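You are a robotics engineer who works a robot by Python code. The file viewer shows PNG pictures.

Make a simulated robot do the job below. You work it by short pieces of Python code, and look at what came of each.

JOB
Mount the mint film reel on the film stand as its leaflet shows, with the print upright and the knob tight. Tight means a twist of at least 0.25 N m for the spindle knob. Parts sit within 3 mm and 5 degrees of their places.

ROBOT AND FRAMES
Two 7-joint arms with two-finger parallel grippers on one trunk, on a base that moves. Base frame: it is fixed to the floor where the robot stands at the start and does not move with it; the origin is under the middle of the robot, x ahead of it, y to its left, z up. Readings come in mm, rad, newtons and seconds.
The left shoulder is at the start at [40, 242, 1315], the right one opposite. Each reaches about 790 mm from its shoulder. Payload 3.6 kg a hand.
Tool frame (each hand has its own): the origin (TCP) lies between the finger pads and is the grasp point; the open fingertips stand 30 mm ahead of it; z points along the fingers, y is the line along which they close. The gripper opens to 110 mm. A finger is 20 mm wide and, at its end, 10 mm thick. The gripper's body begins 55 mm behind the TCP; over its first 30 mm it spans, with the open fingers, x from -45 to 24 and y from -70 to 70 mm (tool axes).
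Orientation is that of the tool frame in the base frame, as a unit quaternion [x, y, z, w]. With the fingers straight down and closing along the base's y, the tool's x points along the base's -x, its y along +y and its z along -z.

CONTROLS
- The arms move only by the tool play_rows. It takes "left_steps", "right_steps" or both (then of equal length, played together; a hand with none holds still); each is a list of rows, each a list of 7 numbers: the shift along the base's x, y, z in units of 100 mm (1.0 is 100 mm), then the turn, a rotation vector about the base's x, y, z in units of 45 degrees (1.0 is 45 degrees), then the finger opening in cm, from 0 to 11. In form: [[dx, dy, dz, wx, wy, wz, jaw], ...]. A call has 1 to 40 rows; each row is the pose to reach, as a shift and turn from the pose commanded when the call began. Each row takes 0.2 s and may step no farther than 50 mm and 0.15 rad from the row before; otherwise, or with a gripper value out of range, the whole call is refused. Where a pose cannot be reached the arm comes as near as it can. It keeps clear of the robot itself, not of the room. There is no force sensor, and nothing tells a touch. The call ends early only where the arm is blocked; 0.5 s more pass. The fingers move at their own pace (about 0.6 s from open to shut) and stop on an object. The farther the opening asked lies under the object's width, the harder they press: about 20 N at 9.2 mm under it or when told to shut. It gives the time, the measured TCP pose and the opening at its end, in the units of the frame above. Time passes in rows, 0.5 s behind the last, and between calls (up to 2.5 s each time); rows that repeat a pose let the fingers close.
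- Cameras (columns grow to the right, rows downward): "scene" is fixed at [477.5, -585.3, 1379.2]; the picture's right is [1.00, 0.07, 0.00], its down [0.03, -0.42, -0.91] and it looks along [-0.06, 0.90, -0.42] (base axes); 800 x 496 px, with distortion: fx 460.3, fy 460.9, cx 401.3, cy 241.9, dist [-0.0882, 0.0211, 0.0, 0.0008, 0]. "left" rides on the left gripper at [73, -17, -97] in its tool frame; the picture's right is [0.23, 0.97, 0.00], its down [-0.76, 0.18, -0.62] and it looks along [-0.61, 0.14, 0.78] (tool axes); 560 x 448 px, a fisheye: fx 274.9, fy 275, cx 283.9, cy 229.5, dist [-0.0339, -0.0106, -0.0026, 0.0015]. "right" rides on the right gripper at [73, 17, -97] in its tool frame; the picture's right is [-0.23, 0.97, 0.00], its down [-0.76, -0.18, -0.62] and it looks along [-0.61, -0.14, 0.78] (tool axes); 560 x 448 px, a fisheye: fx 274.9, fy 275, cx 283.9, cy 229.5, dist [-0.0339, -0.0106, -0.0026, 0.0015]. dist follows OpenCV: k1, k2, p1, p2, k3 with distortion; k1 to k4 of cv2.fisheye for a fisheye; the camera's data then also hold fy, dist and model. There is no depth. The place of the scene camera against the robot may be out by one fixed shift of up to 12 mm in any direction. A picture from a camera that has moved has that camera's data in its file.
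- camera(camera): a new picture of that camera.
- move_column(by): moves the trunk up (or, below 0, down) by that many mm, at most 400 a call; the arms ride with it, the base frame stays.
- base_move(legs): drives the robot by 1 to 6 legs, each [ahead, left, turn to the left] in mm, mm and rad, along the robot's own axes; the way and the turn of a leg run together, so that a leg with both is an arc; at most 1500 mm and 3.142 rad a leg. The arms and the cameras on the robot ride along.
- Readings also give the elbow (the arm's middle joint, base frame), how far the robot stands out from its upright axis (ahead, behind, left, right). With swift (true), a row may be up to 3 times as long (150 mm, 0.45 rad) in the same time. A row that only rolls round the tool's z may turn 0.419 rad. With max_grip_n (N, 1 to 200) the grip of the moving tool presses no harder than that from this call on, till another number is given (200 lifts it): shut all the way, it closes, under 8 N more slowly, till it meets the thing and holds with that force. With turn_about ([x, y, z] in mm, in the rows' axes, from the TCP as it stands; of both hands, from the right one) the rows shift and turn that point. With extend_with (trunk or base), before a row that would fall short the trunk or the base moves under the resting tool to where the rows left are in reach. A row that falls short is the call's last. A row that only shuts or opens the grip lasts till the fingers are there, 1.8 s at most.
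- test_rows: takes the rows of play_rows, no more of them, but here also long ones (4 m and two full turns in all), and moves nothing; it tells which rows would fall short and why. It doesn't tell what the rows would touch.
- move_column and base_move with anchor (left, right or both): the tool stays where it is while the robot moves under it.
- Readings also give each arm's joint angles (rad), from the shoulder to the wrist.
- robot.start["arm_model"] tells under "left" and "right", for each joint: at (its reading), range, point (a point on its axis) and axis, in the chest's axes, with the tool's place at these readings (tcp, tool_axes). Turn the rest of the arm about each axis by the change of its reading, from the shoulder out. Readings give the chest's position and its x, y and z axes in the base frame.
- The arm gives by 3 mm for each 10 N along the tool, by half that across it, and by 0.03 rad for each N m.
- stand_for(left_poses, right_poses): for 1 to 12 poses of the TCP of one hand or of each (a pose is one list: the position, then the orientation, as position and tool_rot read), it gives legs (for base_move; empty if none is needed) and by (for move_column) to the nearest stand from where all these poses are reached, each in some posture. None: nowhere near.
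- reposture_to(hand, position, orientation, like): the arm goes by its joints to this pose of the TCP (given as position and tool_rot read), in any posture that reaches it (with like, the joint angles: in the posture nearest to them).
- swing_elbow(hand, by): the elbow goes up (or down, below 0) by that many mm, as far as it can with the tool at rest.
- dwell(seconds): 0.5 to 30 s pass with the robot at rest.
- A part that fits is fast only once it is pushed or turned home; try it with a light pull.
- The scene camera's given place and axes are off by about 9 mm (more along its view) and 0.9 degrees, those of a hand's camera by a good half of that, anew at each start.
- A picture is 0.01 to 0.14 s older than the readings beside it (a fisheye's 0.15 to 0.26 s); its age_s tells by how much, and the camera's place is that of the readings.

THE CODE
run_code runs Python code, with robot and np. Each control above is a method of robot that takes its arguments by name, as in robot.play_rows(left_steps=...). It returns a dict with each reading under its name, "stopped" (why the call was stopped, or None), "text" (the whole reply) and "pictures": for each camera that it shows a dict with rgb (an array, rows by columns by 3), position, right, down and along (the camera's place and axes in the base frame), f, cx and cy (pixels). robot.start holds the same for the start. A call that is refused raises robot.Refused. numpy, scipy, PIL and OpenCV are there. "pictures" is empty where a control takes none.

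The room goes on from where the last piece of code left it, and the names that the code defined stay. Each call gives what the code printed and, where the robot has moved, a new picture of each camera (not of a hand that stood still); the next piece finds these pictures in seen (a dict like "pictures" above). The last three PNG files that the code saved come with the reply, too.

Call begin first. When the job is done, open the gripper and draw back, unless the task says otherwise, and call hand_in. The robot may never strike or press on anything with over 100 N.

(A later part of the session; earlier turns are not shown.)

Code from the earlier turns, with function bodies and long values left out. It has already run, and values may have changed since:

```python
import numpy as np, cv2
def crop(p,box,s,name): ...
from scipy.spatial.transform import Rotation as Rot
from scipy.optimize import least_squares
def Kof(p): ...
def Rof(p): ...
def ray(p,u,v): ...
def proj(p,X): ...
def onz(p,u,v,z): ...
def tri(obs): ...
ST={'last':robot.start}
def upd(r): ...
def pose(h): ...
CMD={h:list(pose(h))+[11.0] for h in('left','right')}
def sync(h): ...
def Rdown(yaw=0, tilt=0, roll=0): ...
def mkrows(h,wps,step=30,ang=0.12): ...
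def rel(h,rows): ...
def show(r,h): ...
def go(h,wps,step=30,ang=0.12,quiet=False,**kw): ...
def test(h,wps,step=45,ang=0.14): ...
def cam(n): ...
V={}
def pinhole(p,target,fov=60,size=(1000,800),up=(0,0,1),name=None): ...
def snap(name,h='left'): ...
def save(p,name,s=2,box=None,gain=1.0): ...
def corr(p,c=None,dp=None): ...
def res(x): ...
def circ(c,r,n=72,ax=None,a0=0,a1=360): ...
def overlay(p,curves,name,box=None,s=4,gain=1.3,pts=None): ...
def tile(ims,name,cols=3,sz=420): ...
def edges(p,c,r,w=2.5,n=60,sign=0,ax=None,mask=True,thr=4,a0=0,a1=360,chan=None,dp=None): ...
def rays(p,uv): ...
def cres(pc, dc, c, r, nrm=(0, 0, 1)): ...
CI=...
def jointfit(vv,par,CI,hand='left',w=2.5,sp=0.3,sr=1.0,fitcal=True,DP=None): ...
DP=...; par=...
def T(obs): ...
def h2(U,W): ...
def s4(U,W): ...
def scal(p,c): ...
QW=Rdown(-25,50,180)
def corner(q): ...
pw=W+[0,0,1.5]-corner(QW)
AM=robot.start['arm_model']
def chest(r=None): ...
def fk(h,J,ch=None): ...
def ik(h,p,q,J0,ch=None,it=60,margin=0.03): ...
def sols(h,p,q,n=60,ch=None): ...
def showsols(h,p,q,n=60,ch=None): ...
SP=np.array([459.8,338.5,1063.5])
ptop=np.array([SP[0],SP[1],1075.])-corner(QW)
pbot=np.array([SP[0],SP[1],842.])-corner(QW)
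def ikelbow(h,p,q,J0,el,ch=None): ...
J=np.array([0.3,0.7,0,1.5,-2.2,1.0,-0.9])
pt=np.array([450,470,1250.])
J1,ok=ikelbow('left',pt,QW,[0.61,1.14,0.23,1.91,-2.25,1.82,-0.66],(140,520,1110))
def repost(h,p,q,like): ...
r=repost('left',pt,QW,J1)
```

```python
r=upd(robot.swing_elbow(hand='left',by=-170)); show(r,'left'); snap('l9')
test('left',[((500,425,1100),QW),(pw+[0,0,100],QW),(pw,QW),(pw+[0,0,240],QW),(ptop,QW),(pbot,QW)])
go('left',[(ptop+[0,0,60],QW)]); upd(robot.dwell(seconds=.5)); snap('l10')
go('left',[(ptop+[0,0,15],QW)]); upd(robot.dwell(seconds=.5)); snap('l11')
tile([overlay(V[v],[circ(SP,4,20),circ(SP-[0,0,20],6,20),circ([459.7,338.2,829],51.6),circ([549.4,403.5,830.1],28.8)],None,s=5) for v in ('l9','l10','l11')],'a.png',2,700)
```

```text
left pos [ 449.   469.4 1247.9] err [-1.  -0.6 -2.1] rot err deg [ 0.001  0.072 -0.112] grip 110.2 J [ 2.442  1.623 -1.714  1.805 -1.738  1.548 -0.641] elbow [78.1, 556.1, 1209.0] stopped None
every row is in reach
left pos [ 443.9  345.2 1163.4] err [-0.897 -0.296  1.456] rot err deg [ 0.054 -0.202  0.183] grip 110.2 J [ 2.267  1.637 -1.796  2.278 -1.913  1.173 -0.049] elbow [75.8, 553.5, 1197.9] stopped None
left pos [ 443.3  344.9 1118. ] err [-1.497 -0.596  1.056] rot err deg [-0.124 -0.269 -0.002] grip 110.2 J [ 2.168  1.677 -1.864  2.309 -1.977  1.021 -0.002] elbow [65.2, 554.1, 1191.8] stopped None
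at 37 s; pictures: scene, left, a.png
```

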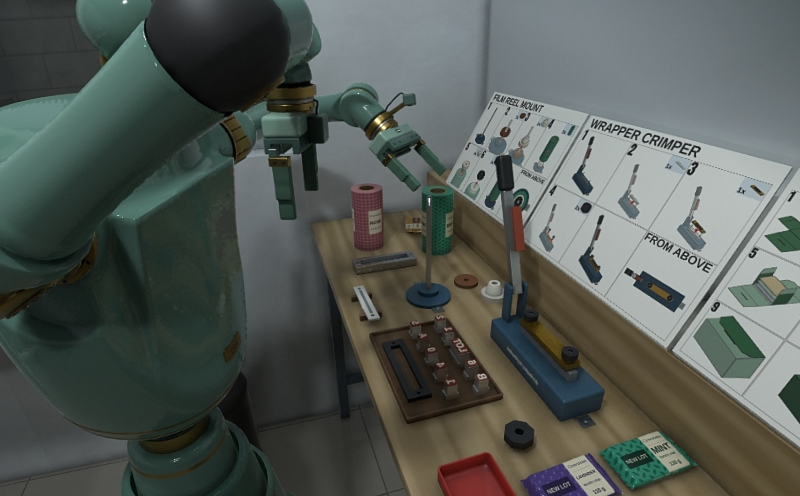

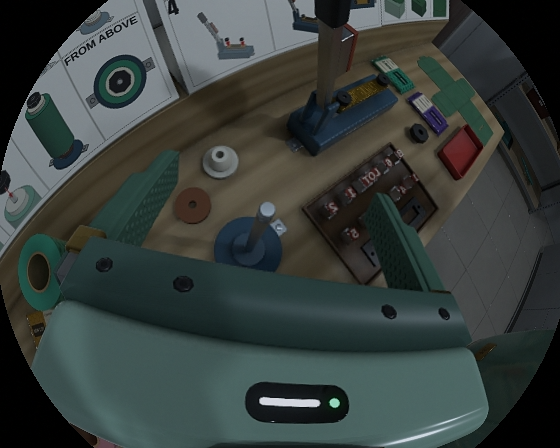

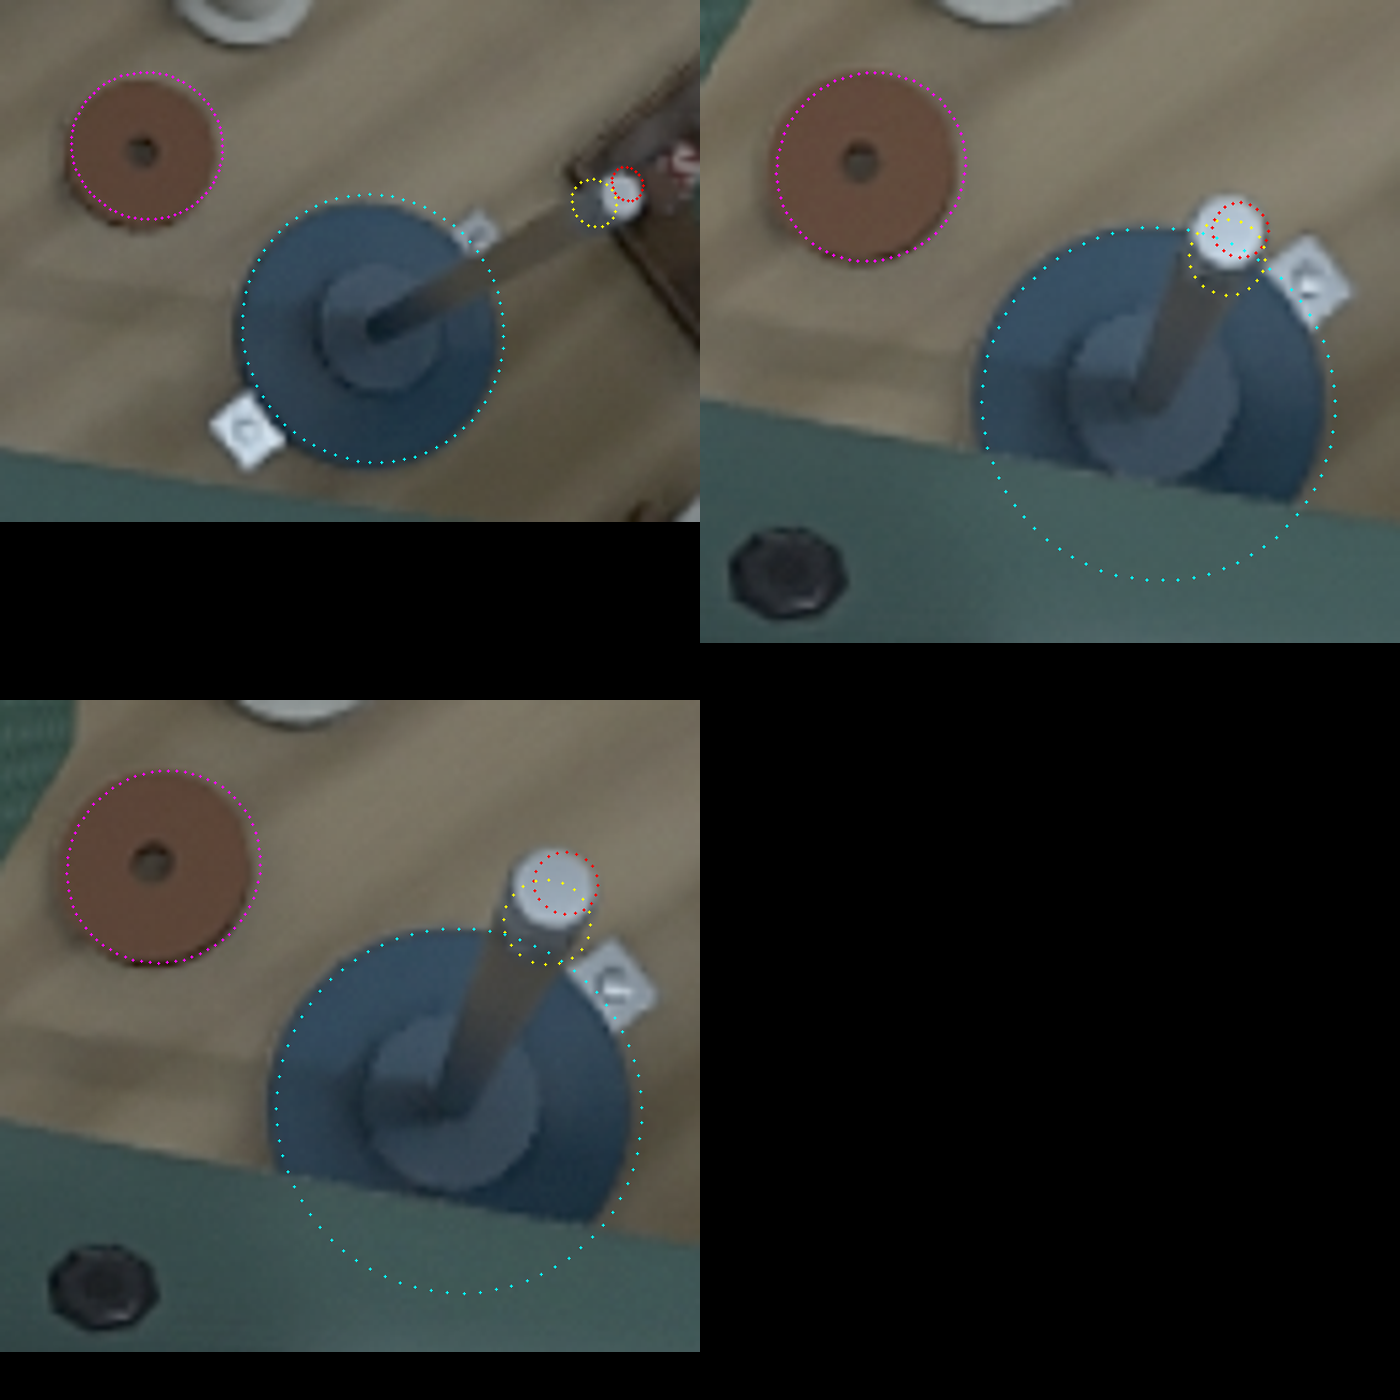

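```python
par.update(tx=459.8,ty=338.5,tz=1063.5,tr=5.2)
CI['st']=('tx','ty','tz','tr',-1,None)
vv=['l0','l2','l3','l4','l5','l6','l7','l8','l9','l10','l11']
for w in (4,3,2,1.5):
    par,DP,E=jointfit(vv,par,CI,w=w,DP=DP,sp=0.5,sr=2)
print({k:float(round(v,1)) for k,v in par.items()})
for v in vv: print(v,DP[v])
r=upd(robot.swing_elbow(hand='left',by=-110)); show(r,'left')
```

```text
cal [-2.205  2.7   -4.321  3.69  10.569 -0.438] rms 0.22816944906212885
cal [-2.162  2.673 -4.404  3.649 10.623 -0.516] rms 0.2201563991960465
cal [-2.113  2.669 -4.481  3.617 10.622 -0.515] rms 0.21378587106594305
cal [-2.121  2.657 -4.472  3.615 10.648 -0.489] rms 0.20835734673408232
{'mx': 477.6, 'my': 592.6, 'mz': 990.6, 'mro': 42.6, 'mri': 19.7, 'rx': 285.3, 'ry': 610.4, 'rz': 989.9, 'rro': 42.8, 'rri': 19.9, 'wx': 549.3, 'wy': 404.8, 'wz': 830.3, 'wr': 28.7, 'wh': 6.2, 'sx': 460.1, 'sy': 339.1, 'sz': 829.0, 'sr': 51.4, 'cx': 609.0, 'cy': 346.9, 'cz': 857.0, 'ch': 5.9, 'fz': 832.9, 'fr': 28.8, 'tx': 460.0, 'ty': 339.4, 'tz': 1063.2, 'tr': 4.8}
l0 [ 0.482 -0.495 -0.348 -0.689  0.14  -0.865]
l2 [ 0.385 -0.06  -0.384  1.813 -1.163  1.347]
l3 [-0.215  0.479 -0.309  1.227  0.729  0.798]
l4 [-0.197 -0.294  0.099 -1.036  0.23  -1.091]
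l5 [-0.09  -0.174  0.009 -1.053 -0.222 -0.081]
l6 [0.135 0.167 0.629 0.113 0.122 1.207]
l7 [-0.065  0.119  0.489 -1.137 -1.133 -0.305]
l8 [-0.339  0.377 -0.664  0.666  0.783  0.575]
l9 [ 0.625 -0.003  0.198 -0.101 -2.867  0.487]
l10 [-0.371 -0.048 -0.103  0.294  1.329 -0.1  ]
l11 [-0.349 -0.067  0.384  0.141  1.068 -0.907]
left pos [ 443.4  345.8 1117.7] err [-1.397  0.304  0.756] rot err deg [ 0.    -0.19   0.035] grip 110.2 J [ 2.925  1.765 -2.539  2.309 -2.068  1.197 -0.086] elbow [72.4, 551.7, 1152.5] stopped None
at 39 s; pictures: scene
```

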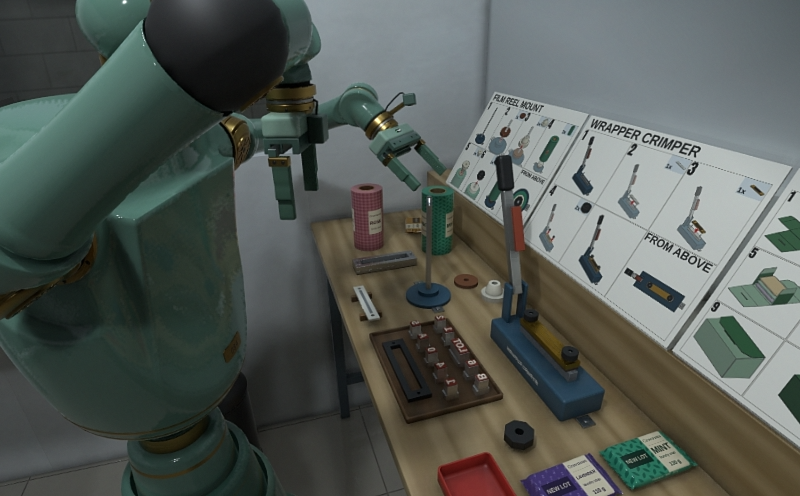

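```python
go('left',[(CMD['left'][0]+[0,0,50],QW)])
r=upd(robot.swing_elbow(hand='left',by=50)); show(r,'left')
go('left',[((460,420,1180),QW),((560,440,1180),QW)])
r=upd(robot.swing_elbow(hand='left',by=-130)); show(r,'left')
```

```text
left pos [ 444.9  344.9 1167.4] err [ 0.103 -0.596  0.456] rot err deg [-0.014 -0.031  0.148] grip 110.2 J [ 2.902  1.656 -2.407  2.267 -1.951  1.237 -0.077] elbow [84.4, 552.7, 1190.3] stopped None
left pos [ 444.6  345.6 1166.8] err [-0.197  0.104 -0.144] rot err deg [ 0.033 -0.041  0.047] grip 110.2 J [ 0.918  1.695 -0.513  2.267 -1.803  1.018 -0.007] elbow [68.3, 551.5, 1237.0] stopped None
left pos [ 560.1  438.7 1178.8] err [ 0.1 -1.3 -1.2] rot err deg [-0.133 -0.054 -0.172] grip 110.2 J [ 1.127  1.243 -0.499  1.623 -2.002  1.464 -0.607] elbow [177.6, 533.5, 1166.6] stopped None
left pos [ 561.   441.2 1178.8] err [ 1.   1.2 -1.2] rot err deg [-0.101 -0.167 -0.013] grip 110.2 J [ 0.974  0.773  0.143  1.625 -2.786  2.157 -1.052] elbow [253.8, 464.4, 1077.4] stopped None
at 46 s; pictures: scene, left
```

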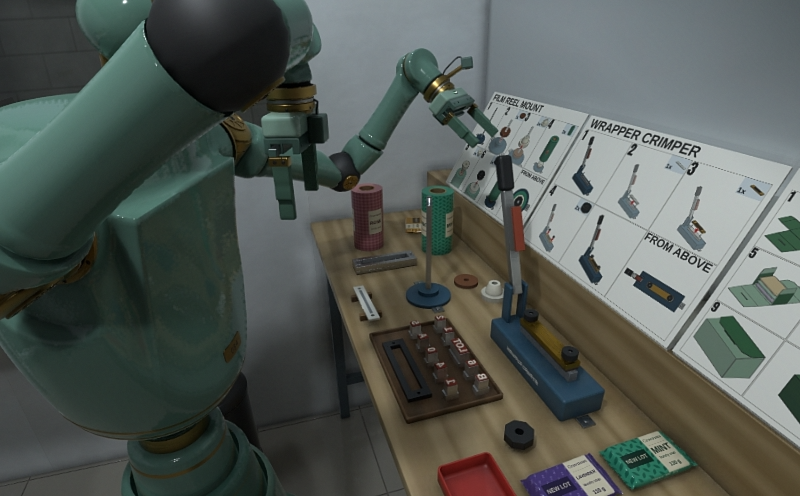

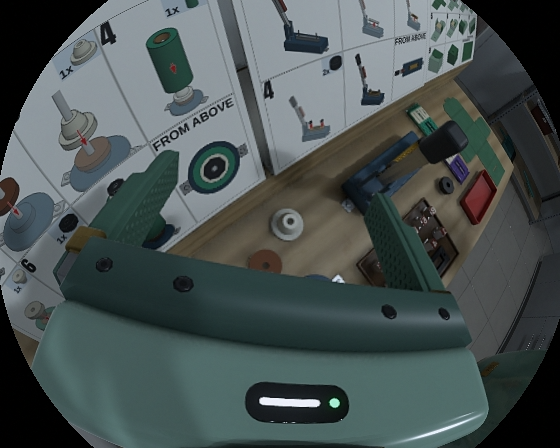

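```python
r=upd(robot.swing_elbow(hand='left',by=25)); show(r,'left')
W=np.array([par['wx'],par['wy'],821.]); pw=W+[0,0,1.5]-corner(QW)
test('left',[(pw+[0,0,250],QW),(pw,QW),(pw+[0,0,250],QW),(ptop,QW),(pbot,QW)])
go('left',[(pw+[0,0,250],QW,7.6),(pw+[0,0,150],QW)]); upd(robot.dwell(seconds=.5)); snap('l12')
```

```text
left pos [ 560.4  441.7 1181.1] err [0.4 1.7 1.1] rot err deg [ 0.011 -0.142  0.057] grip 110.2 J [ 0.949  0.946 -0.023  1.625 -2.477  1.895 -0.843] elbow [218.2, 493.3, 1100.6] stopped None
every row is in reach
left pos [533.5 412.1 999.2] err [-0.759  0.329 -0.244] rot err deg [ 0.011 -0.142  0.057] grip 75.9 J [ 0.356  0.73   0.227  1.826 -2.51   1.573 -0.836] elbow [146.8, 453.9, 985.3] stopped None
at 49 s; pictures: scene, left
```

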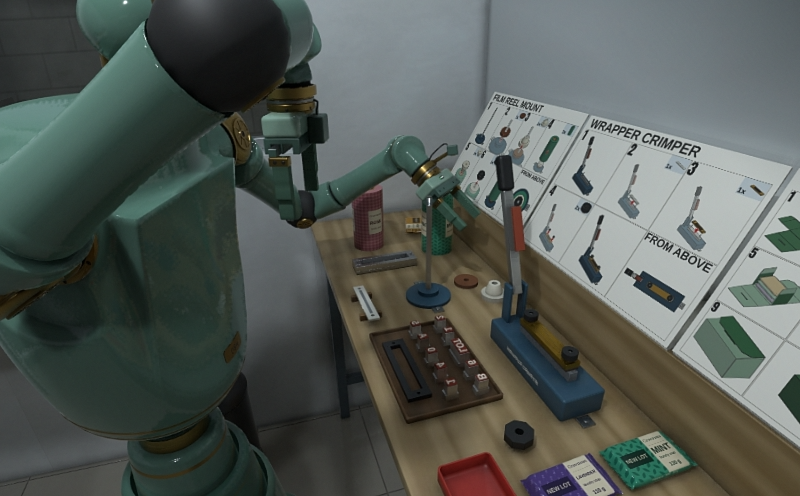

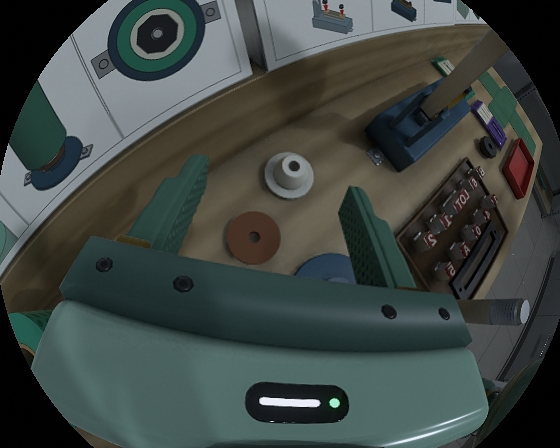

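```python
go('left',[(pw+[0,0,45],QW)],step=20); upd(robot.dwell(seconds=.5)); snap('l13')
M=np.array([par['mx'],par['my'],821]); Wt=np.array([par['wx'],par['wy'],par['wz']]); Cn=np.array([par['cx'],par['cy'],0])
tile([overlay(V['l8'],[circ(M,42.7,90,a0=100,a1=260),circ(M-[0,0,3],42.7,90,a0=100,a1=260)],None,s=8,gain=1.6),
overlay(V['l8'],[circ(Wt,28.8),circ(Wt-[0,0,8],28.8)],None,s=12,gain=1.6),
overlay(V['l13'],[circ(Wt,28.8),circ(Wt,6.2,20),circ(Wt-[0,0,8],6.2,20)],None,s=8,gain=1.6),
overlay(V['l13'],[circ(Cn+[0,0,857],6,20),circ(Cn+[0,0,857],14,30),circ(Cn+[0,0,832],29),circ(Cn+[0,0,822],29),circ(Cn+[0,0,832],19)],None,s=8,gain=1.6)],'a.png',2,700)
save(V['l13'],'b.png',3,(130,100,430,300),1.6)
```

```text
left pos [533.8 411.9 893.2] err [-0.459  0.129 -1.244] rot err deg [ 0.033 -0.041  0.047] grip 75.9 J [ 0.248  0.574  0.232  1.67  -2.494  1.365 -0.993] elbow [124.3, 415.4, 944.4] stopped None
at 51 s; pictures: scene, left, a.png, b.png
```

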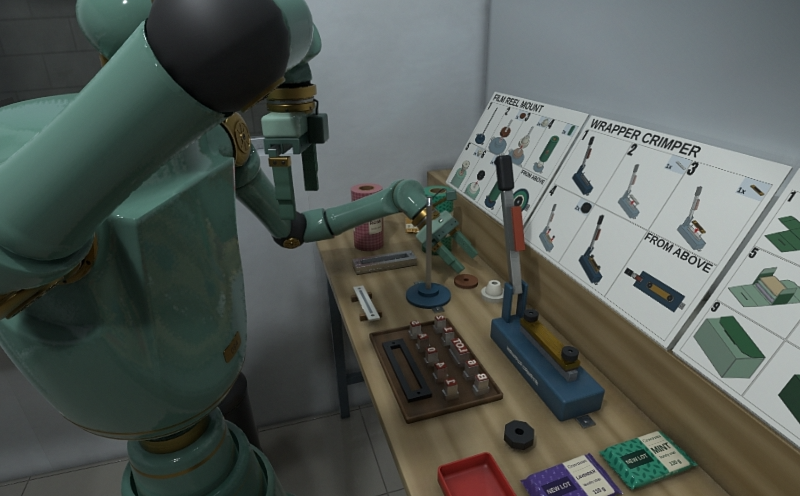

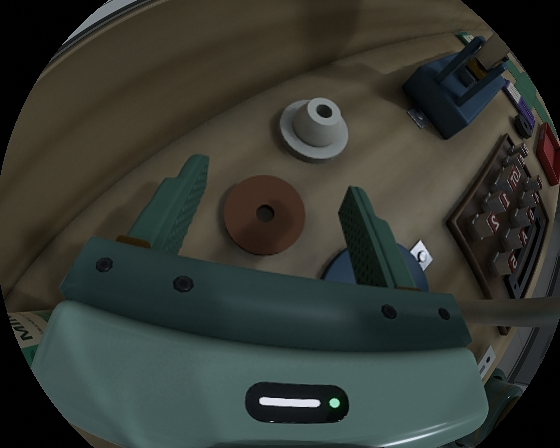

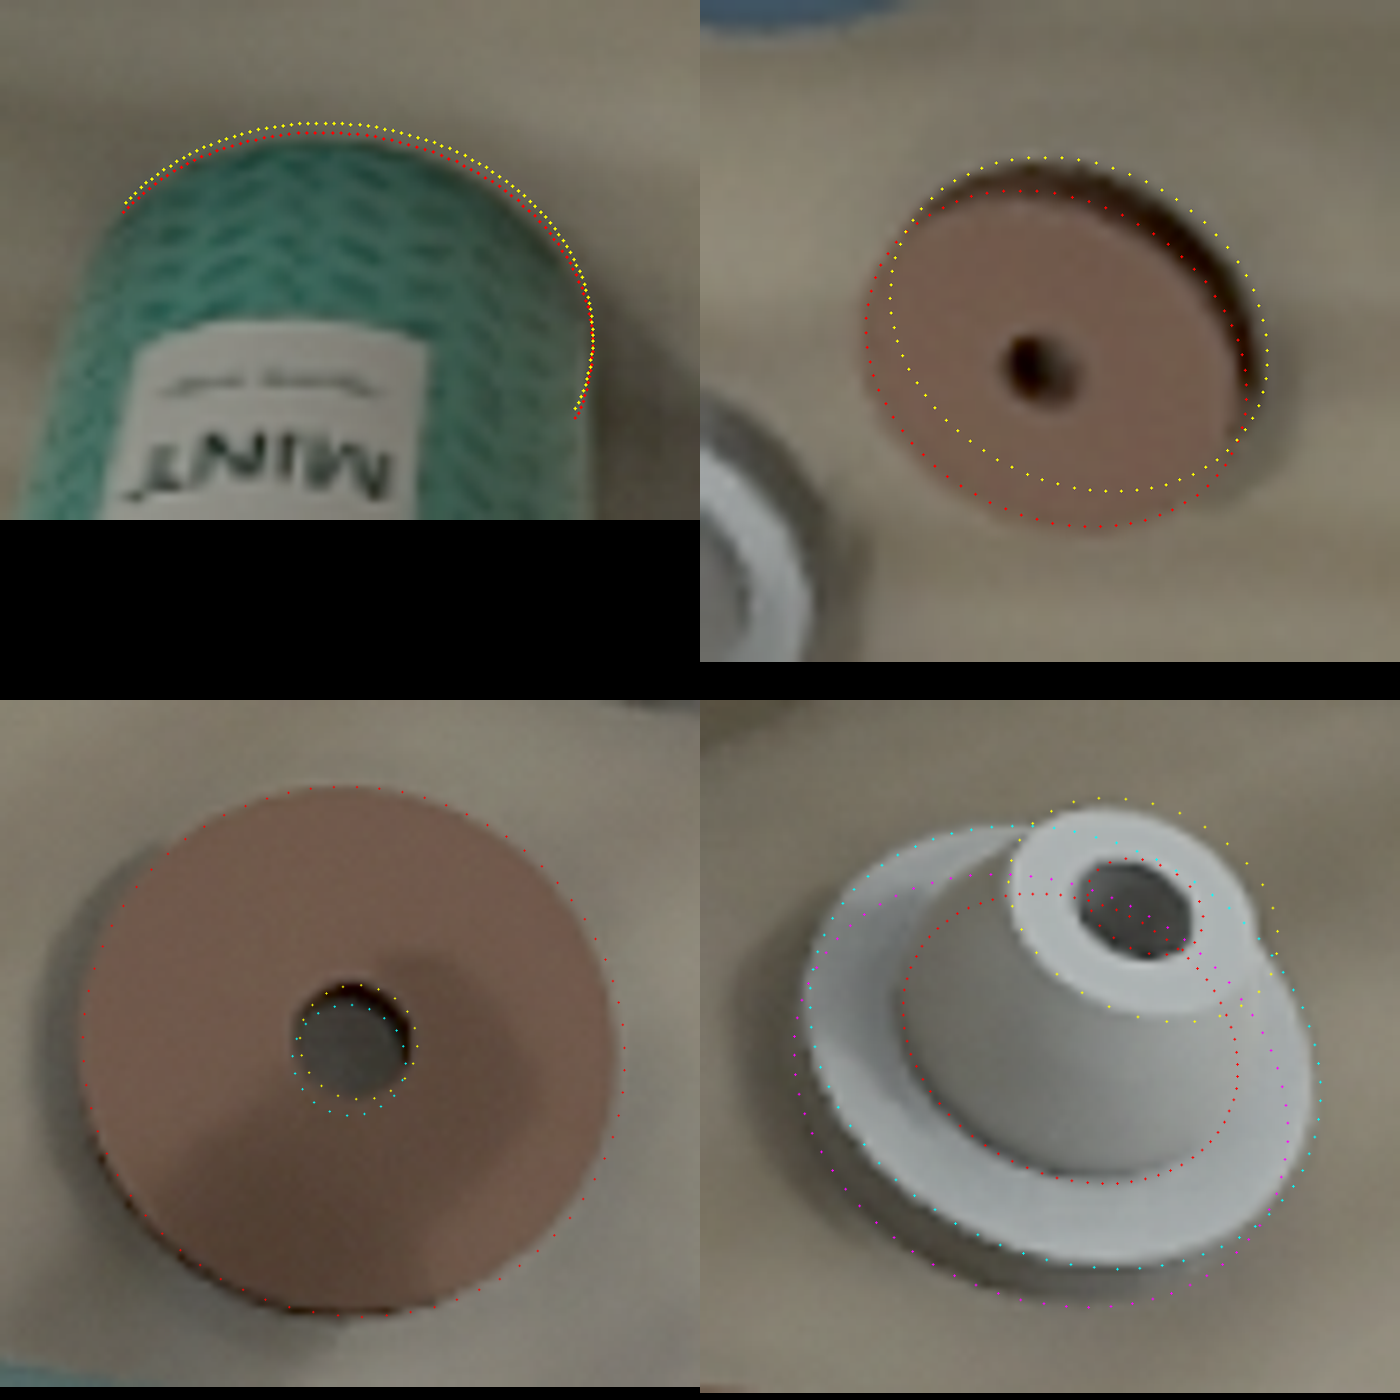

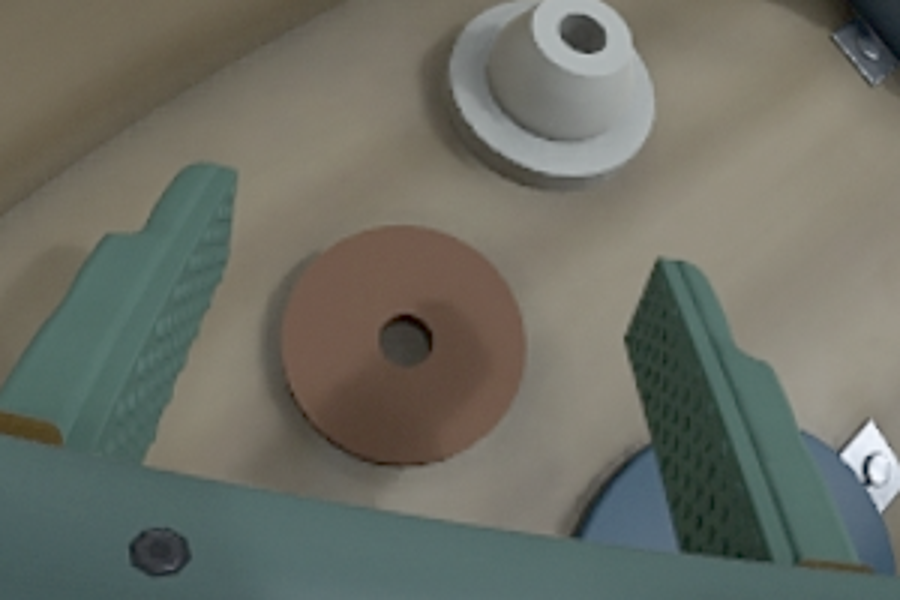

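```python
vv+=['l12','l13']
for w in (2.5,1.5):
    par,DP,E=jointfit(vv,par,CI,w=w,DP=DP,sp=0.5,sr=1.5)
print({k:float(round(v,1)) for k,v in par.items()})
for v in vv[-5:]: print(v,DP[v])
def toolpts(p,pts): return p['tcp']+p['q'].apply(np.array(pts,float))
def fingers(p,hw=10):
    g=p['grip']/2; out=[]
    for sg in(-1,1):
        l=[(x,sg*g,30) for x in np.linspace(-hw,hw,11)]+[(sx*hw,sg*g,z) for z in np.linspace(-20,30,18) for sx in(-1,1)]
        out.append(toolpts(p,l))
    return out
overlay(V['l13'],fingers(V['l13']),'a.png',(150,135,410,270),5,1.6);
```

```text
cal [-2.021  2.831 -4.371  3.819 10.841 -0.795] rms 0.21978359746410653
cal [-1.823  2.903 -4.397  3.504 10.661 -0.912] rms 0.2144622277616733
{'mx': 477.7, 'my': 593.2, 'mz': 989.8, 'mro': 42.7, 'mri': 19.8, 'rx': 285.0, 'ry': 610.8, 'rz': 989.2, 'rro': 42.9, 'rri': 20.0, 'wx': 549.7, 'wy': 404.8, 'wz': 828.9, 'wr': 28.8, 'wh': 6.3, 'sx': 460.3, 'sy': 338.9, 'sz': 827.6, 'sr': 51.6, 'cx': 609.8, 'cy': 346.8, 'cz': 855.4, 'ch': 6.0, 'fz': 831.3, 'fr': 28.9, 'tx': 460.4, 'ty': 339.0, 'tz': 1062.2, 'tr': 4.9}
l9 [ 0.777  0.268  0.203  0.575 -2.545  0.637]
l10 [-0.408  0.041 -0.139  0.625  1.152  0.091]
l11 [-0.391  0.054  0.281  0.357  1.033 -0.537]
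l12 [ 0.12  -0.588  0.339 -1.028 -0.288  0.222]
l13 [-0.224 -0.081 -0.005 -0.027  0.127 -0.255]
at 51 s; pictures: a.png
```

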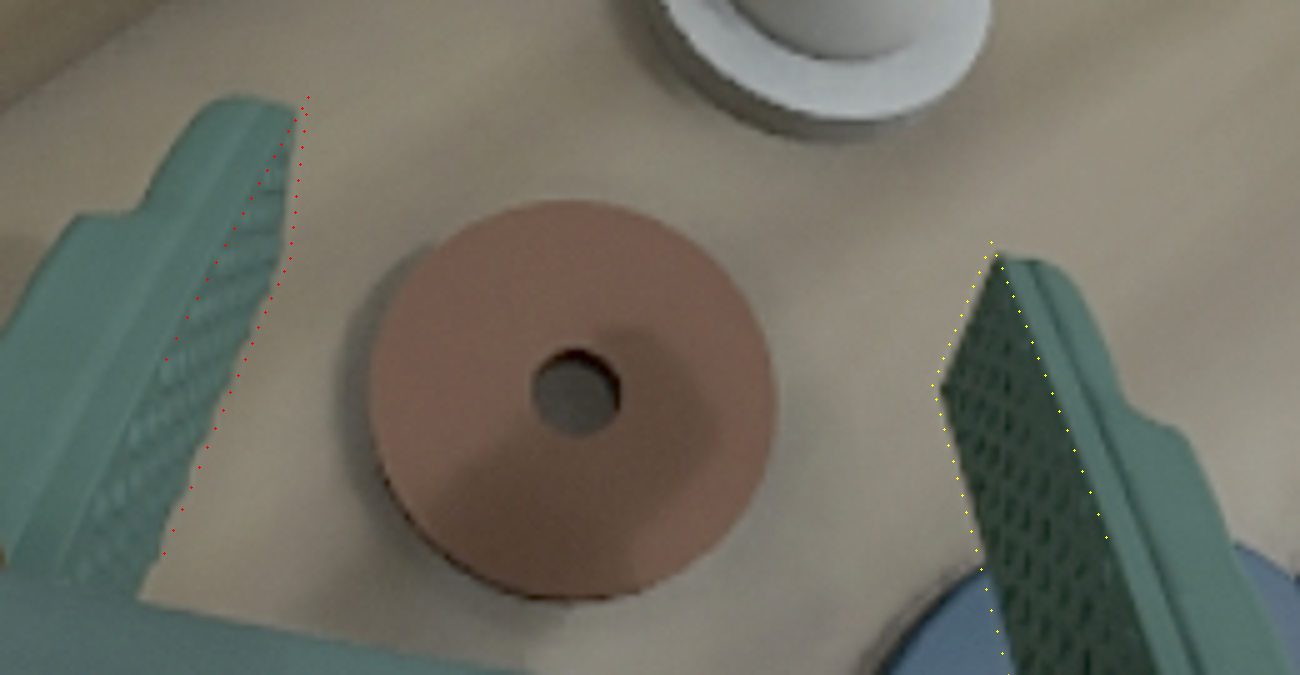

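```python
TZ=821.0
A25=np.array([np.cos(np.radians(-25)),np.sin(np.radians(-25)),0])
W=np.array([par['wx'],par['wy'],TZ]); pw=W+[0,0,0.8]+A25*1.0-corner(QW)
def settle(h,t=0.5):
    r=upd(robot.dwell(seconds=t)); show(r,h); return r
go('left',[(pw+[0,0,8],QW)],step=12); go('left',[(pw+[0,0,1.5],QW)],step=3); settle('left'); p=snap('l14')
overlay(p,fingers(p)+[circ([par['wx'],par['wy'],par['wz']],28.8)],'a.png',(150,115,410,270),5,1.6);
```

```text
left pos [536.1 410.3 857. ] err [ 0.456 -1.09   0.256] rot err deg [-0.032 -0.076 -0.124] grip 75.9 J [ 0.241  0.531  0.215  1.58  -2.466  1.278 -1.052] elbow [122.9, 404.9, 944.9] stopped None
left pos [536.3 410.9 850. ] err [ 0.656 -0.49  -0.244] rot err deg [ 0.033 -0.041  0.047] grip 75.9 J [ 0.243  0.511  0.227  1.562 -2.477  1.279 -1.08 ] elbow [125.2, 400.1, 937.6] stopped None
left pos [536.3 410.9 850.1] err [ 0.656 -0.49  -0.144] rot err deg [ 0.087 -0.053  0.195] grip 75.9 J [ 0.243  0.511  0.227  1.562 -2.477  1.279 -1.08 ] elbow [125.2, 400.1, 937.6] stopped None
at 54 s; pictures: scene, left, a.png
```

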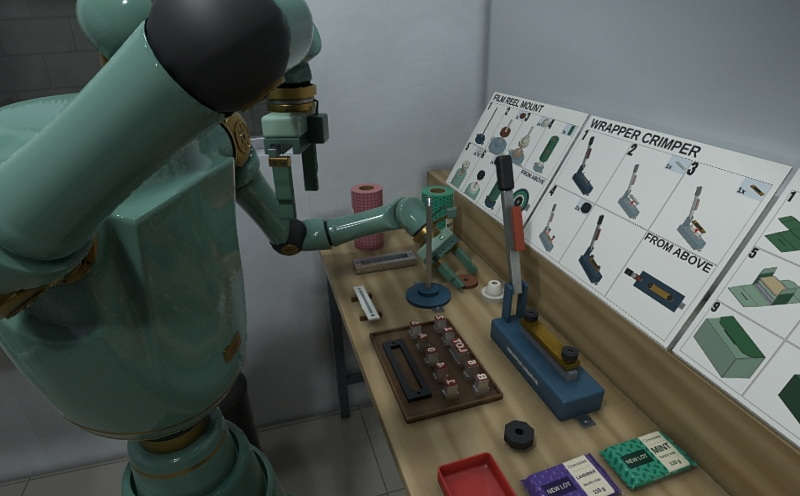

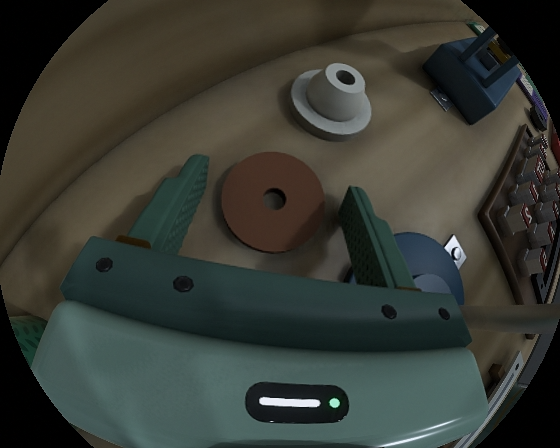

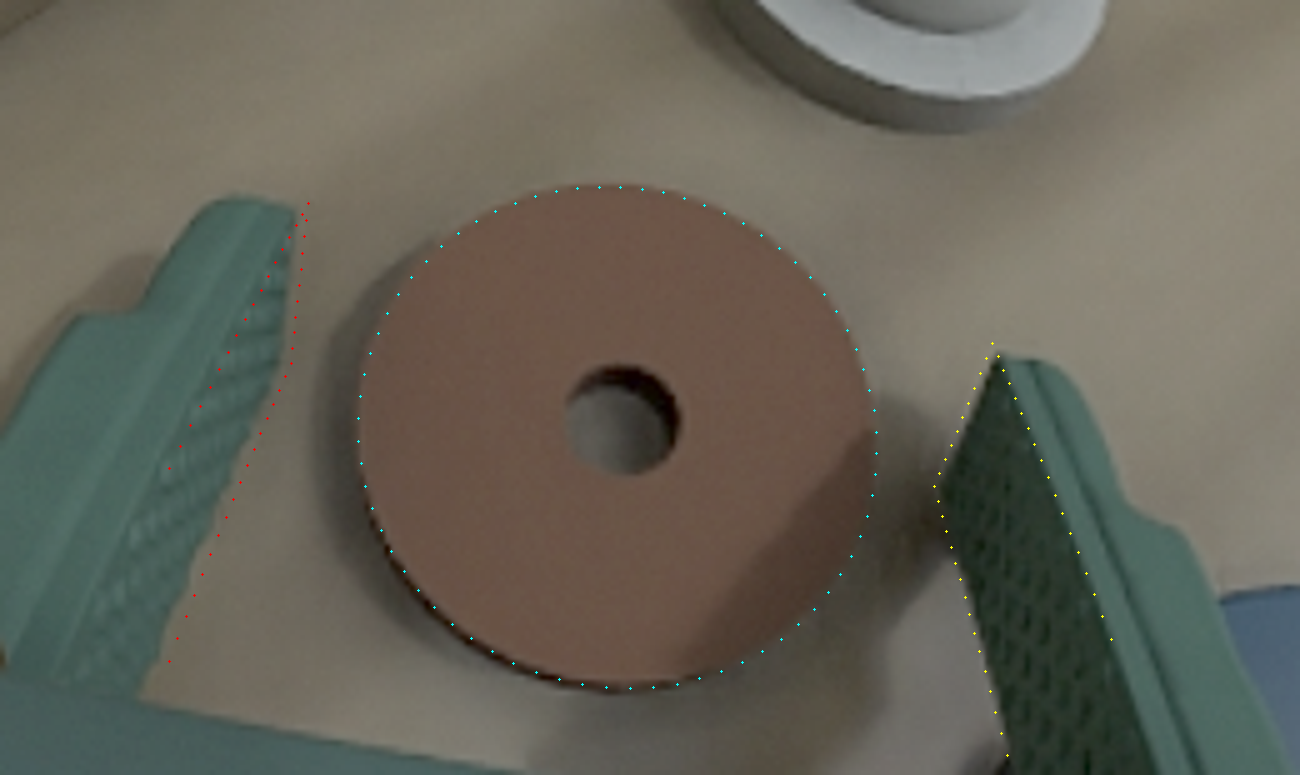

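```python
go('left',[(pw,QW,6.3),(None,None,6.3)],step=3)
go('left',[(None,None,0),(None,None,0),(None,None,0)],max_grip_n=20); settle('left'); snap('l15')
go('left',[(pw+[0,0,25],QW)],step=6); settle('left'); snap('l16')
tile([V[v]['rgb'][120:280,190:360] for v in('l14','l15','l16')],'a.png',3,510)
```

```text
left pos [534.9 411.4 848.1] err [-0.744  0.01  -0.644] rot err deg [-0.014 -0.031  0.148] grip 62.8 J [ 0.243  0.51   0.227  1.559 -2.473  1.276 -1.082] elbow [125.2, 400.1, 937.6] stopped None
left pos [535.  411.6 848.3] err [-0.644  0.21  -0.444] rot err deg [-0.014 -0.031  0.148] grip 55.2 J [ 0.243  0.511  0.227  1.557 -2.471  1.276 -1.082] elbow [125.2, 400.1, 937.6] stopped None
left pos [535.  411.6 848.3] err [-0.644  0.21  -0.444] rot err deg [-0.014 -0.031  0.148] grip 55.2 J [ 0.243  0.511  0.227  1.557 -2.471  1.276 -1.082] elbow [125.2, 400.1, 937.6] stopped None
left pos [536.3 409.6 874. ] err [ 0.656 -1.79   0.256] rot err deg [-0.006  0.23   0.251] grip 55.2 J [ 0.248  0.546  0.222  1.62  -2.487  1.319 -1.025] elbow [127.6, 407.3, 945.1] stopped None
left pos [535.8 409.6 874.3] err [ 0.156 -1.79   0.556] rot err deg [0.041 0.219 0.15 ] grip 55.2 J [ 0.246  0.546  0.222  1.621 -2.487  1.321 -1.025] elbow [127.6, 407.3, 945.1] stopped None
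at 58 s; pictures: scene, left, a.png
```

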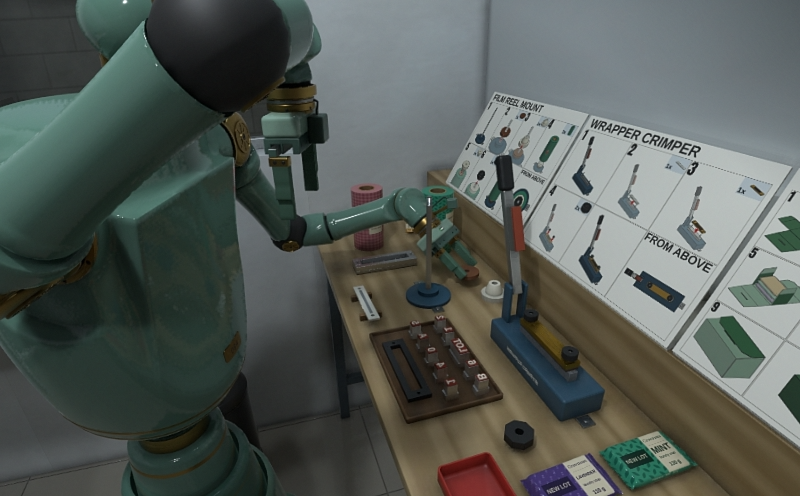

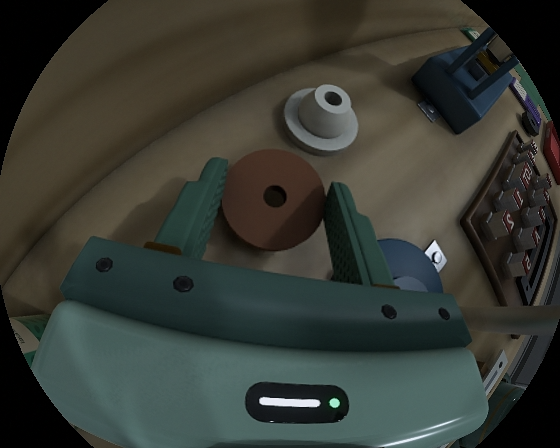

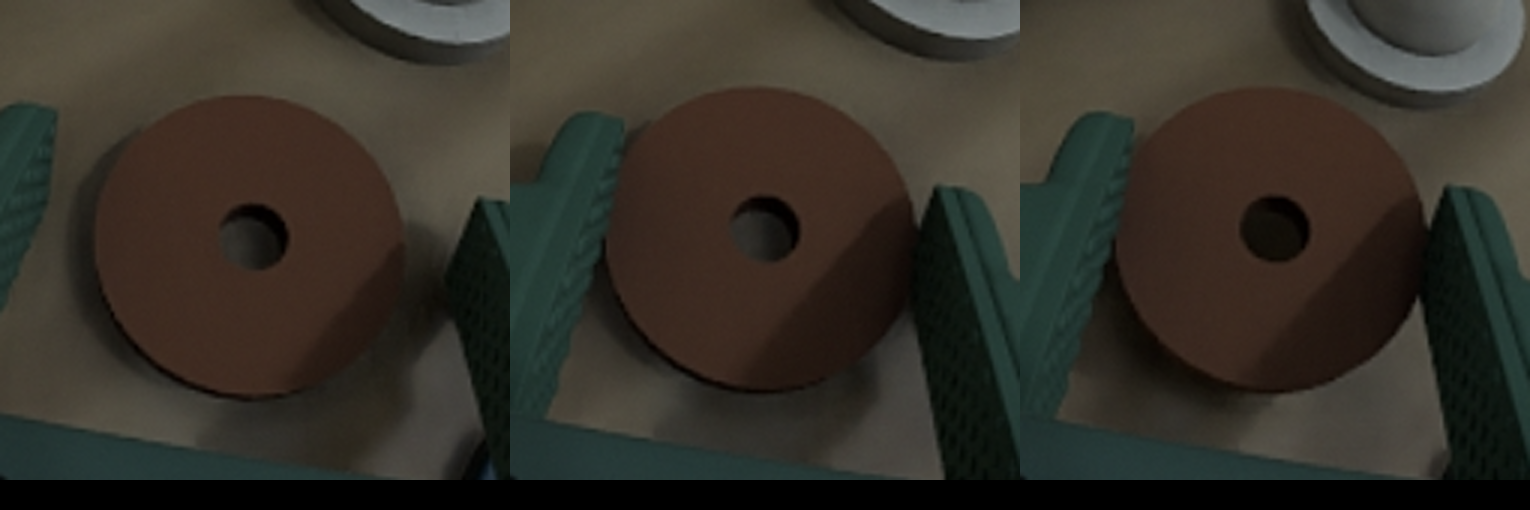

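```python
def fitc(p,c0,rings,fixz=None,fitn=False,w=(3,2,1.5),mask=False,n0=(0,0,1),verbose=True):
    # rings: (dz, r, sign, chan, a0, a1); returns centre (and normal)
    c=np.array(c0,float); nv=np.array(n0,float); pc=corr(p)
    def axof(nv):
        nv=nv/np.linalg.norm(nv); k=np.cross([0,0,1],nv); sn=np.linalg.norm(k)
        return Rot.identity() if sn<1e-9 and nv[2]>0 else Rot.from_rotvec(k/sn*np.arctan2(sn,nv[2]))
    for ww in w:
        ax=axof(nv); Es=[]
        for rg in rings:
            dz,r,sg,ch=rg[:4]; a0,a1=(rg[4:6] if len(rg)>4 else (0,360))
            e=edges(p,c+nv*dz,r,ww,72 if r>10 else 32,sg,ax,mask,3,a0,a1,ch); Es.append(e)
        def un(x):
            cc=x[:3].copy()
            if fixz is not None: cc[2]=fixz
            n_=ax.apply([x[3],x[4],1]) if fitn else nv
            return cc,n_/np.linalg.norm(n_)
        def f(x):
            cc,n_=un(x); return np.concatenate([cres(pc,rays(p,e),cc+n_*rg[0],rg[1],n_) for e,rg in zip(Es,rings) if len(e)]+[1e-4*(x-np.r_[c,0,0])])
        s=least_squares(f,np.r_[c,0,0],loss='cauchy',f_scale=0.3); c,nv=un(s.x)
    if verbose: print('fit',c,'n',nv,'pts',[len(e) for e in Es],'med',np.median(np.abs(s.fun[:-5])).round(2))
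    return c,nv,np.vstack(Es)
def intool(p,X): return p['q'].inv().apply(np.array(X)-p['tcp'])
WR=[(0,28.8,-1,(2,-2,0)),(0,6.3,0,None)]
for v,dz in(('l14',0),('l15',0),('l16',26)):
    c,n_,e=fitc(V[v],[par['wx'],par['wy'],par['wz']+dz],WR); print(v,intool(V[v],c))
WT=intool(V['l16'],c)
SP=np.array([par['tx'],par['ty'],par['tz']])
def tcpfor(X,q,off): return np.array(X,float)-q.apply(off)
go('left',[(tcpfor([549,405,1100],QW,WT),QW)],step=30)
go('left',[(tcpfor(SP+[0,0,38]-A25*42,QW,WT),QW)],step=25); settle('left'); p=snap('l17')
c,n_,e=fitc(p,toolpts(p,WT),WR); print(intool(p,c))
c2,_,e2=fitc(p,SP,[(0,4.9,-1,None)],fixz=SP[2])
overlay(p,[circ(c,28.8),circ(c,6.3,20),circ(SP,4.9,20)],'a.png',s=6,gain=1.6,pts=np.vstack([e,e2]));
```

```text
fit [550.125 404.925 829.129] n [0. 0. 1.] pts [72, 32] med 0.16
l14 [-6.393 -0.339 25.013]
fit [550.899 404.842 829.487] n [0. 0. 1.] pts [67, 32] med 0.22
l15 [-3.327 -0.55  25.318]
fit [549.48  403.711 855.076] n [0. 0. 1.] pts [62, 32] med 0.23
l16 [-5.067 -0.424 23.781]
left pos [ 537.1  409.9 1118. ] err [ 1.838 -1.038 -1.168] rot err deg [-0.147  0.105 -0.058] grip 55.2 J [ 0.654  0.895  0.126  1.841 -2.489  1.806 -0.738] elbow [184.4, 486.5, 1047.5] stopped None
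left pos [ 410.2  362.1 1117.9] err [ 1.636 -0.587 -1.433] rot err deg [-0.116 -0.008  0.101] grip 55.2 J [ 0.218  0.873  0.56   2.368 -2.466  1.972 -0.586] elbow [109.7, 489.2, 1015.0] stopped None
left pos [ 410.3  362.3 1117.8] err [ 1.736 -0.387 -1.533] rot err deg [-0.116 -0.008  0.101] grip 55.2 J [ 0.218  0.873  0.56   2.368 -2.464  1.972 -0.588] elbow [109.7, 489.2, 1015.0] stopped None
fit [ 425.095  358.729 1099.377] n [0. 0. 1.] pts [52, 30] med 0.19
[-4.539 -3.023 23.266]
numpy/_core/fromnumeric.py:3860: RuntimeWarning: Mean of empty slice.
  return _methods._mean(a, axis=axis, dtype=dtype,
numpy/_core/_methods.py:144: RuntimeWarning: invalid value encountered in scalar divide
  ret = ret.dtype.type(ret / rcount)
fit [ 460.367  338.999 1062.166] n [0. 0. 1.] pts [0] med nan
at 62 s; pictures: scene, left, a.png
```

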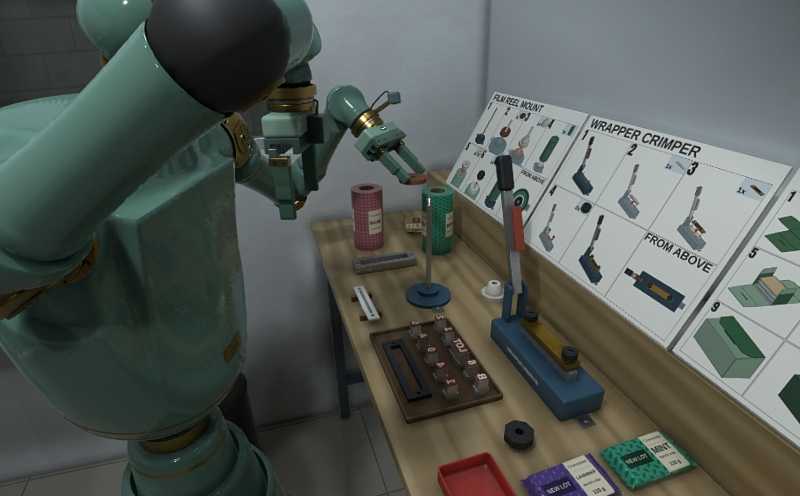

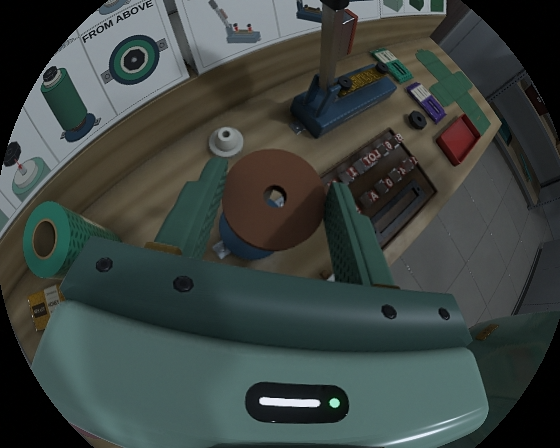

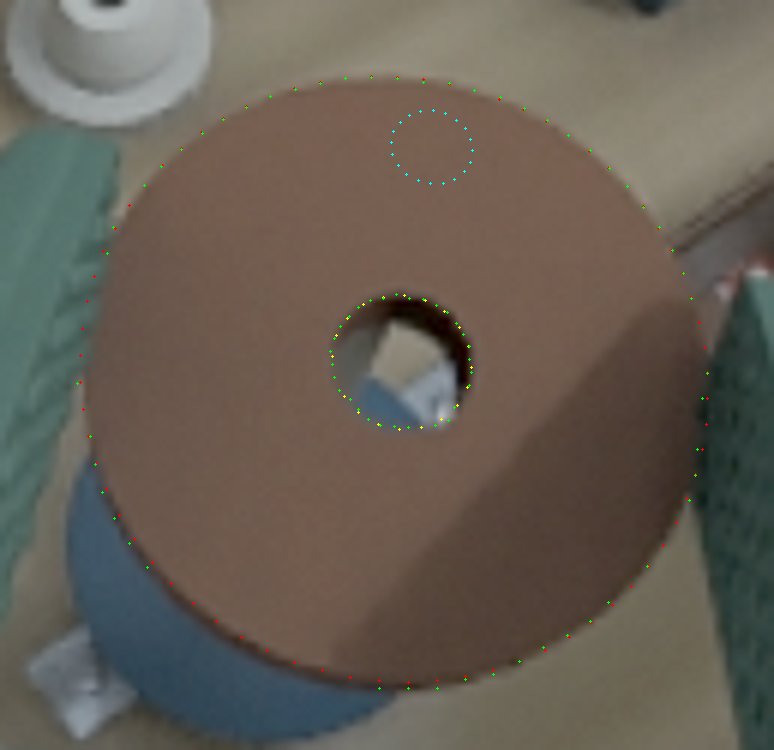

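```python
for v,p in V.items():
    if 'tcp' in p: print(v,intool(p,p['position']),p['q'].inv().apply(p['along']),p['q'].inv().apply(p['right']),p['age_s'])
for v,c0 in (('l15',[550.9,404.8,829.5]),('l16',[549.5,403.7,855]),('l17',[425.1,358.7,1099.4])):
    c,n_,e=fitc(V[v],c0,WR); pc=corr(V[v]); print(v,(c-pc['position'])@Rof(pc),proj(pc,c))
r=robot.camera(camera='left'); print(r['text'],r['taken'])
```

```text
l2 [ 73.217 -16.706 -97.375] [-0.607  0.144  0.782] [ 0.229  0.973 -0.001] 0.246
l3 [ 73.424 -16.48  -96.875] [-0.609  0.141  0.781] [0.227 0.974 0.002] 0.221
l4 [ 74.719 -16.675 -97.092] [-0.608  0.142  0.781] [0.228 0.974 0.001] 0.238
l5 [ 72.795 -16.48  -97.587] [-0.605  0.142  0.784] [ 0.227  0.974 -0.001] 0.226
l6 [ 72.814 -16.521 -97.306] [-0.607  0.142  0.782] [0.228 0.974 0.   ] 0.241
l7 [ 72.833 -16.75  -97.199] [-0.607  0.143  0.782] [ 0.228  0.974 -0.001] 0.244
l8 [ 73.638 -18.013 -98.44 ] [-0.606  0.141  0.782] [0.228 0.974 0.002] 0.244
l0 [ 74.333 -16.547 -97.967] [-0.607  0.144  0.781] [ 0.227  0.974 -0.003] 0.227
l9 [ 73.404 -16.886 -98.237] [-0.606  0.14   0.783] [0.228 0.974 0.002] 0.228
l10 [ 72.683 -17.984 -97.358] [-0.606  0.142  0.783] [ 0.226  0.974 -0.002] 0.24
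l11 [ 73.798 -18.614 -96.864] [-0.605  0.141  0.784] [ 0.226  0.974 -0.001] 0.219
l12 [ 71.796 -17.982 -97.598] [-0.606  0.141  0.783] [0.228 0.974 0.001] 0.246
l13 [ 72.782 -17.179 -97.706] [-0.606  0.141  0.783] [0.229 0.973 0.002] 0.238
l14 [ 73.078 -17.838 -97.378] [-0.607  0.143  0.782] [ 0.226  0.974 -0.004] 0.229
l15 [ 74.465 -17.74  -96.567] [-0.608  0.142  0.781] [ 0.227  0.974 -0.001] 0.222
l16 [ 71.592 -17.345 -98.111] [-0.603  0.141  0.785] [ 0.226  0.974 -0.002] 0.25
l17 [ 73.425 -19.855 -98.659] [-0.609  0.14   0.78 ] [0.225 0.974 0.001] 0.218
fit [550.901 404.834 829.472] n [0. 0. 1.] pts [67, 32] med 0.22
l15 [ -5.006 -18.065 146.888] [274.587 195.879]
fit [549.485 403.698 855.049] n [0. 0. 1.] pts [62, 32] med 0.22
l16 [ -5.025 -17.93  146.315] [274.514 195.999]
fit [ 425.176  358.676 1099.201] n [0. 0. 1.] pts [50, 30] med 0.19
l17 [ -5.035 -18.194 147.142] [274.55 195.7 ]
taken
at 62 s; pictures: none, as the robot has not moved
```

```python
WC=np.array([-5.02,-18.05,146.8])
# nominal camera-in-tool pose, averaged
LV=[p for p in V.values() if p.get('hand')=='left']
CT={'left':(np.mean([intool(p,corr(p)['position']) for p in LV],0),Rot.concatenate([p['q'].inv()*Rot.from_matrix(Rof(corr(p))) for p in LV]).mean())}
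print(CT['left'][0],CT['left'][1].as_matrix())
def cam2tool(h,c): return CT[h][0]+CT[h][1].apply(c)
WT=cam2tool('left',WC); print(WT)
overlay(V['l12'],[circ(SP,5,24),circ(SP-[0,0,22],5,24),circ(SP-[0,0,40],6,24)],'a.png',(455,280,545,345),12,1.6)
go('left',[(tcpfor(SP+[0,0,8+12],QW,WT),QW)],step=12); settle('left'); p=snap('l18')
pc=corr(p); c=pc['position']+Rof(pc)@WC; print(c-SP)
overlay(p,[circ(c,6.3,30),circ(c-[0,0,8],6.3,30),circ(SP,4.9,30)],'b.png',(250,172,300,222),16,1.6);
```

```text
[  71.401  -14.485 -101.945] [[ 0.234 -0.764 -0.601]
 [ 0.972  0.179  0.152]
 [-0.008 -0.62   0.784]]
[-4.28  -0.344 24.442]
left pos [ 446.6  345.4 1099.9] err [ 0.855 -0.037 -1.256] rot err deg [-0.116 -0.008  0.101] grip 55.2 J [ 0.321  0.846  0.353  2.306 -2.552  1.89  -0.543] elbow [130.1, 480.4, 1010.2] stopped None
left pos [ 446.2  345.4 1100. ] err [ 0.455 -0.037 -1.156] rot err deg [-0.116 -0.008  0.101] grip 55.2 J [ 0.319  0.846  0.354  2.307 -2.552  1.892 -0.543] elbow [130.4, 481.8, 1010.3] stopped None
[ 0.804  0.027 19.603]
at 64 s; pictures: scene, left, a.png, b.png
```

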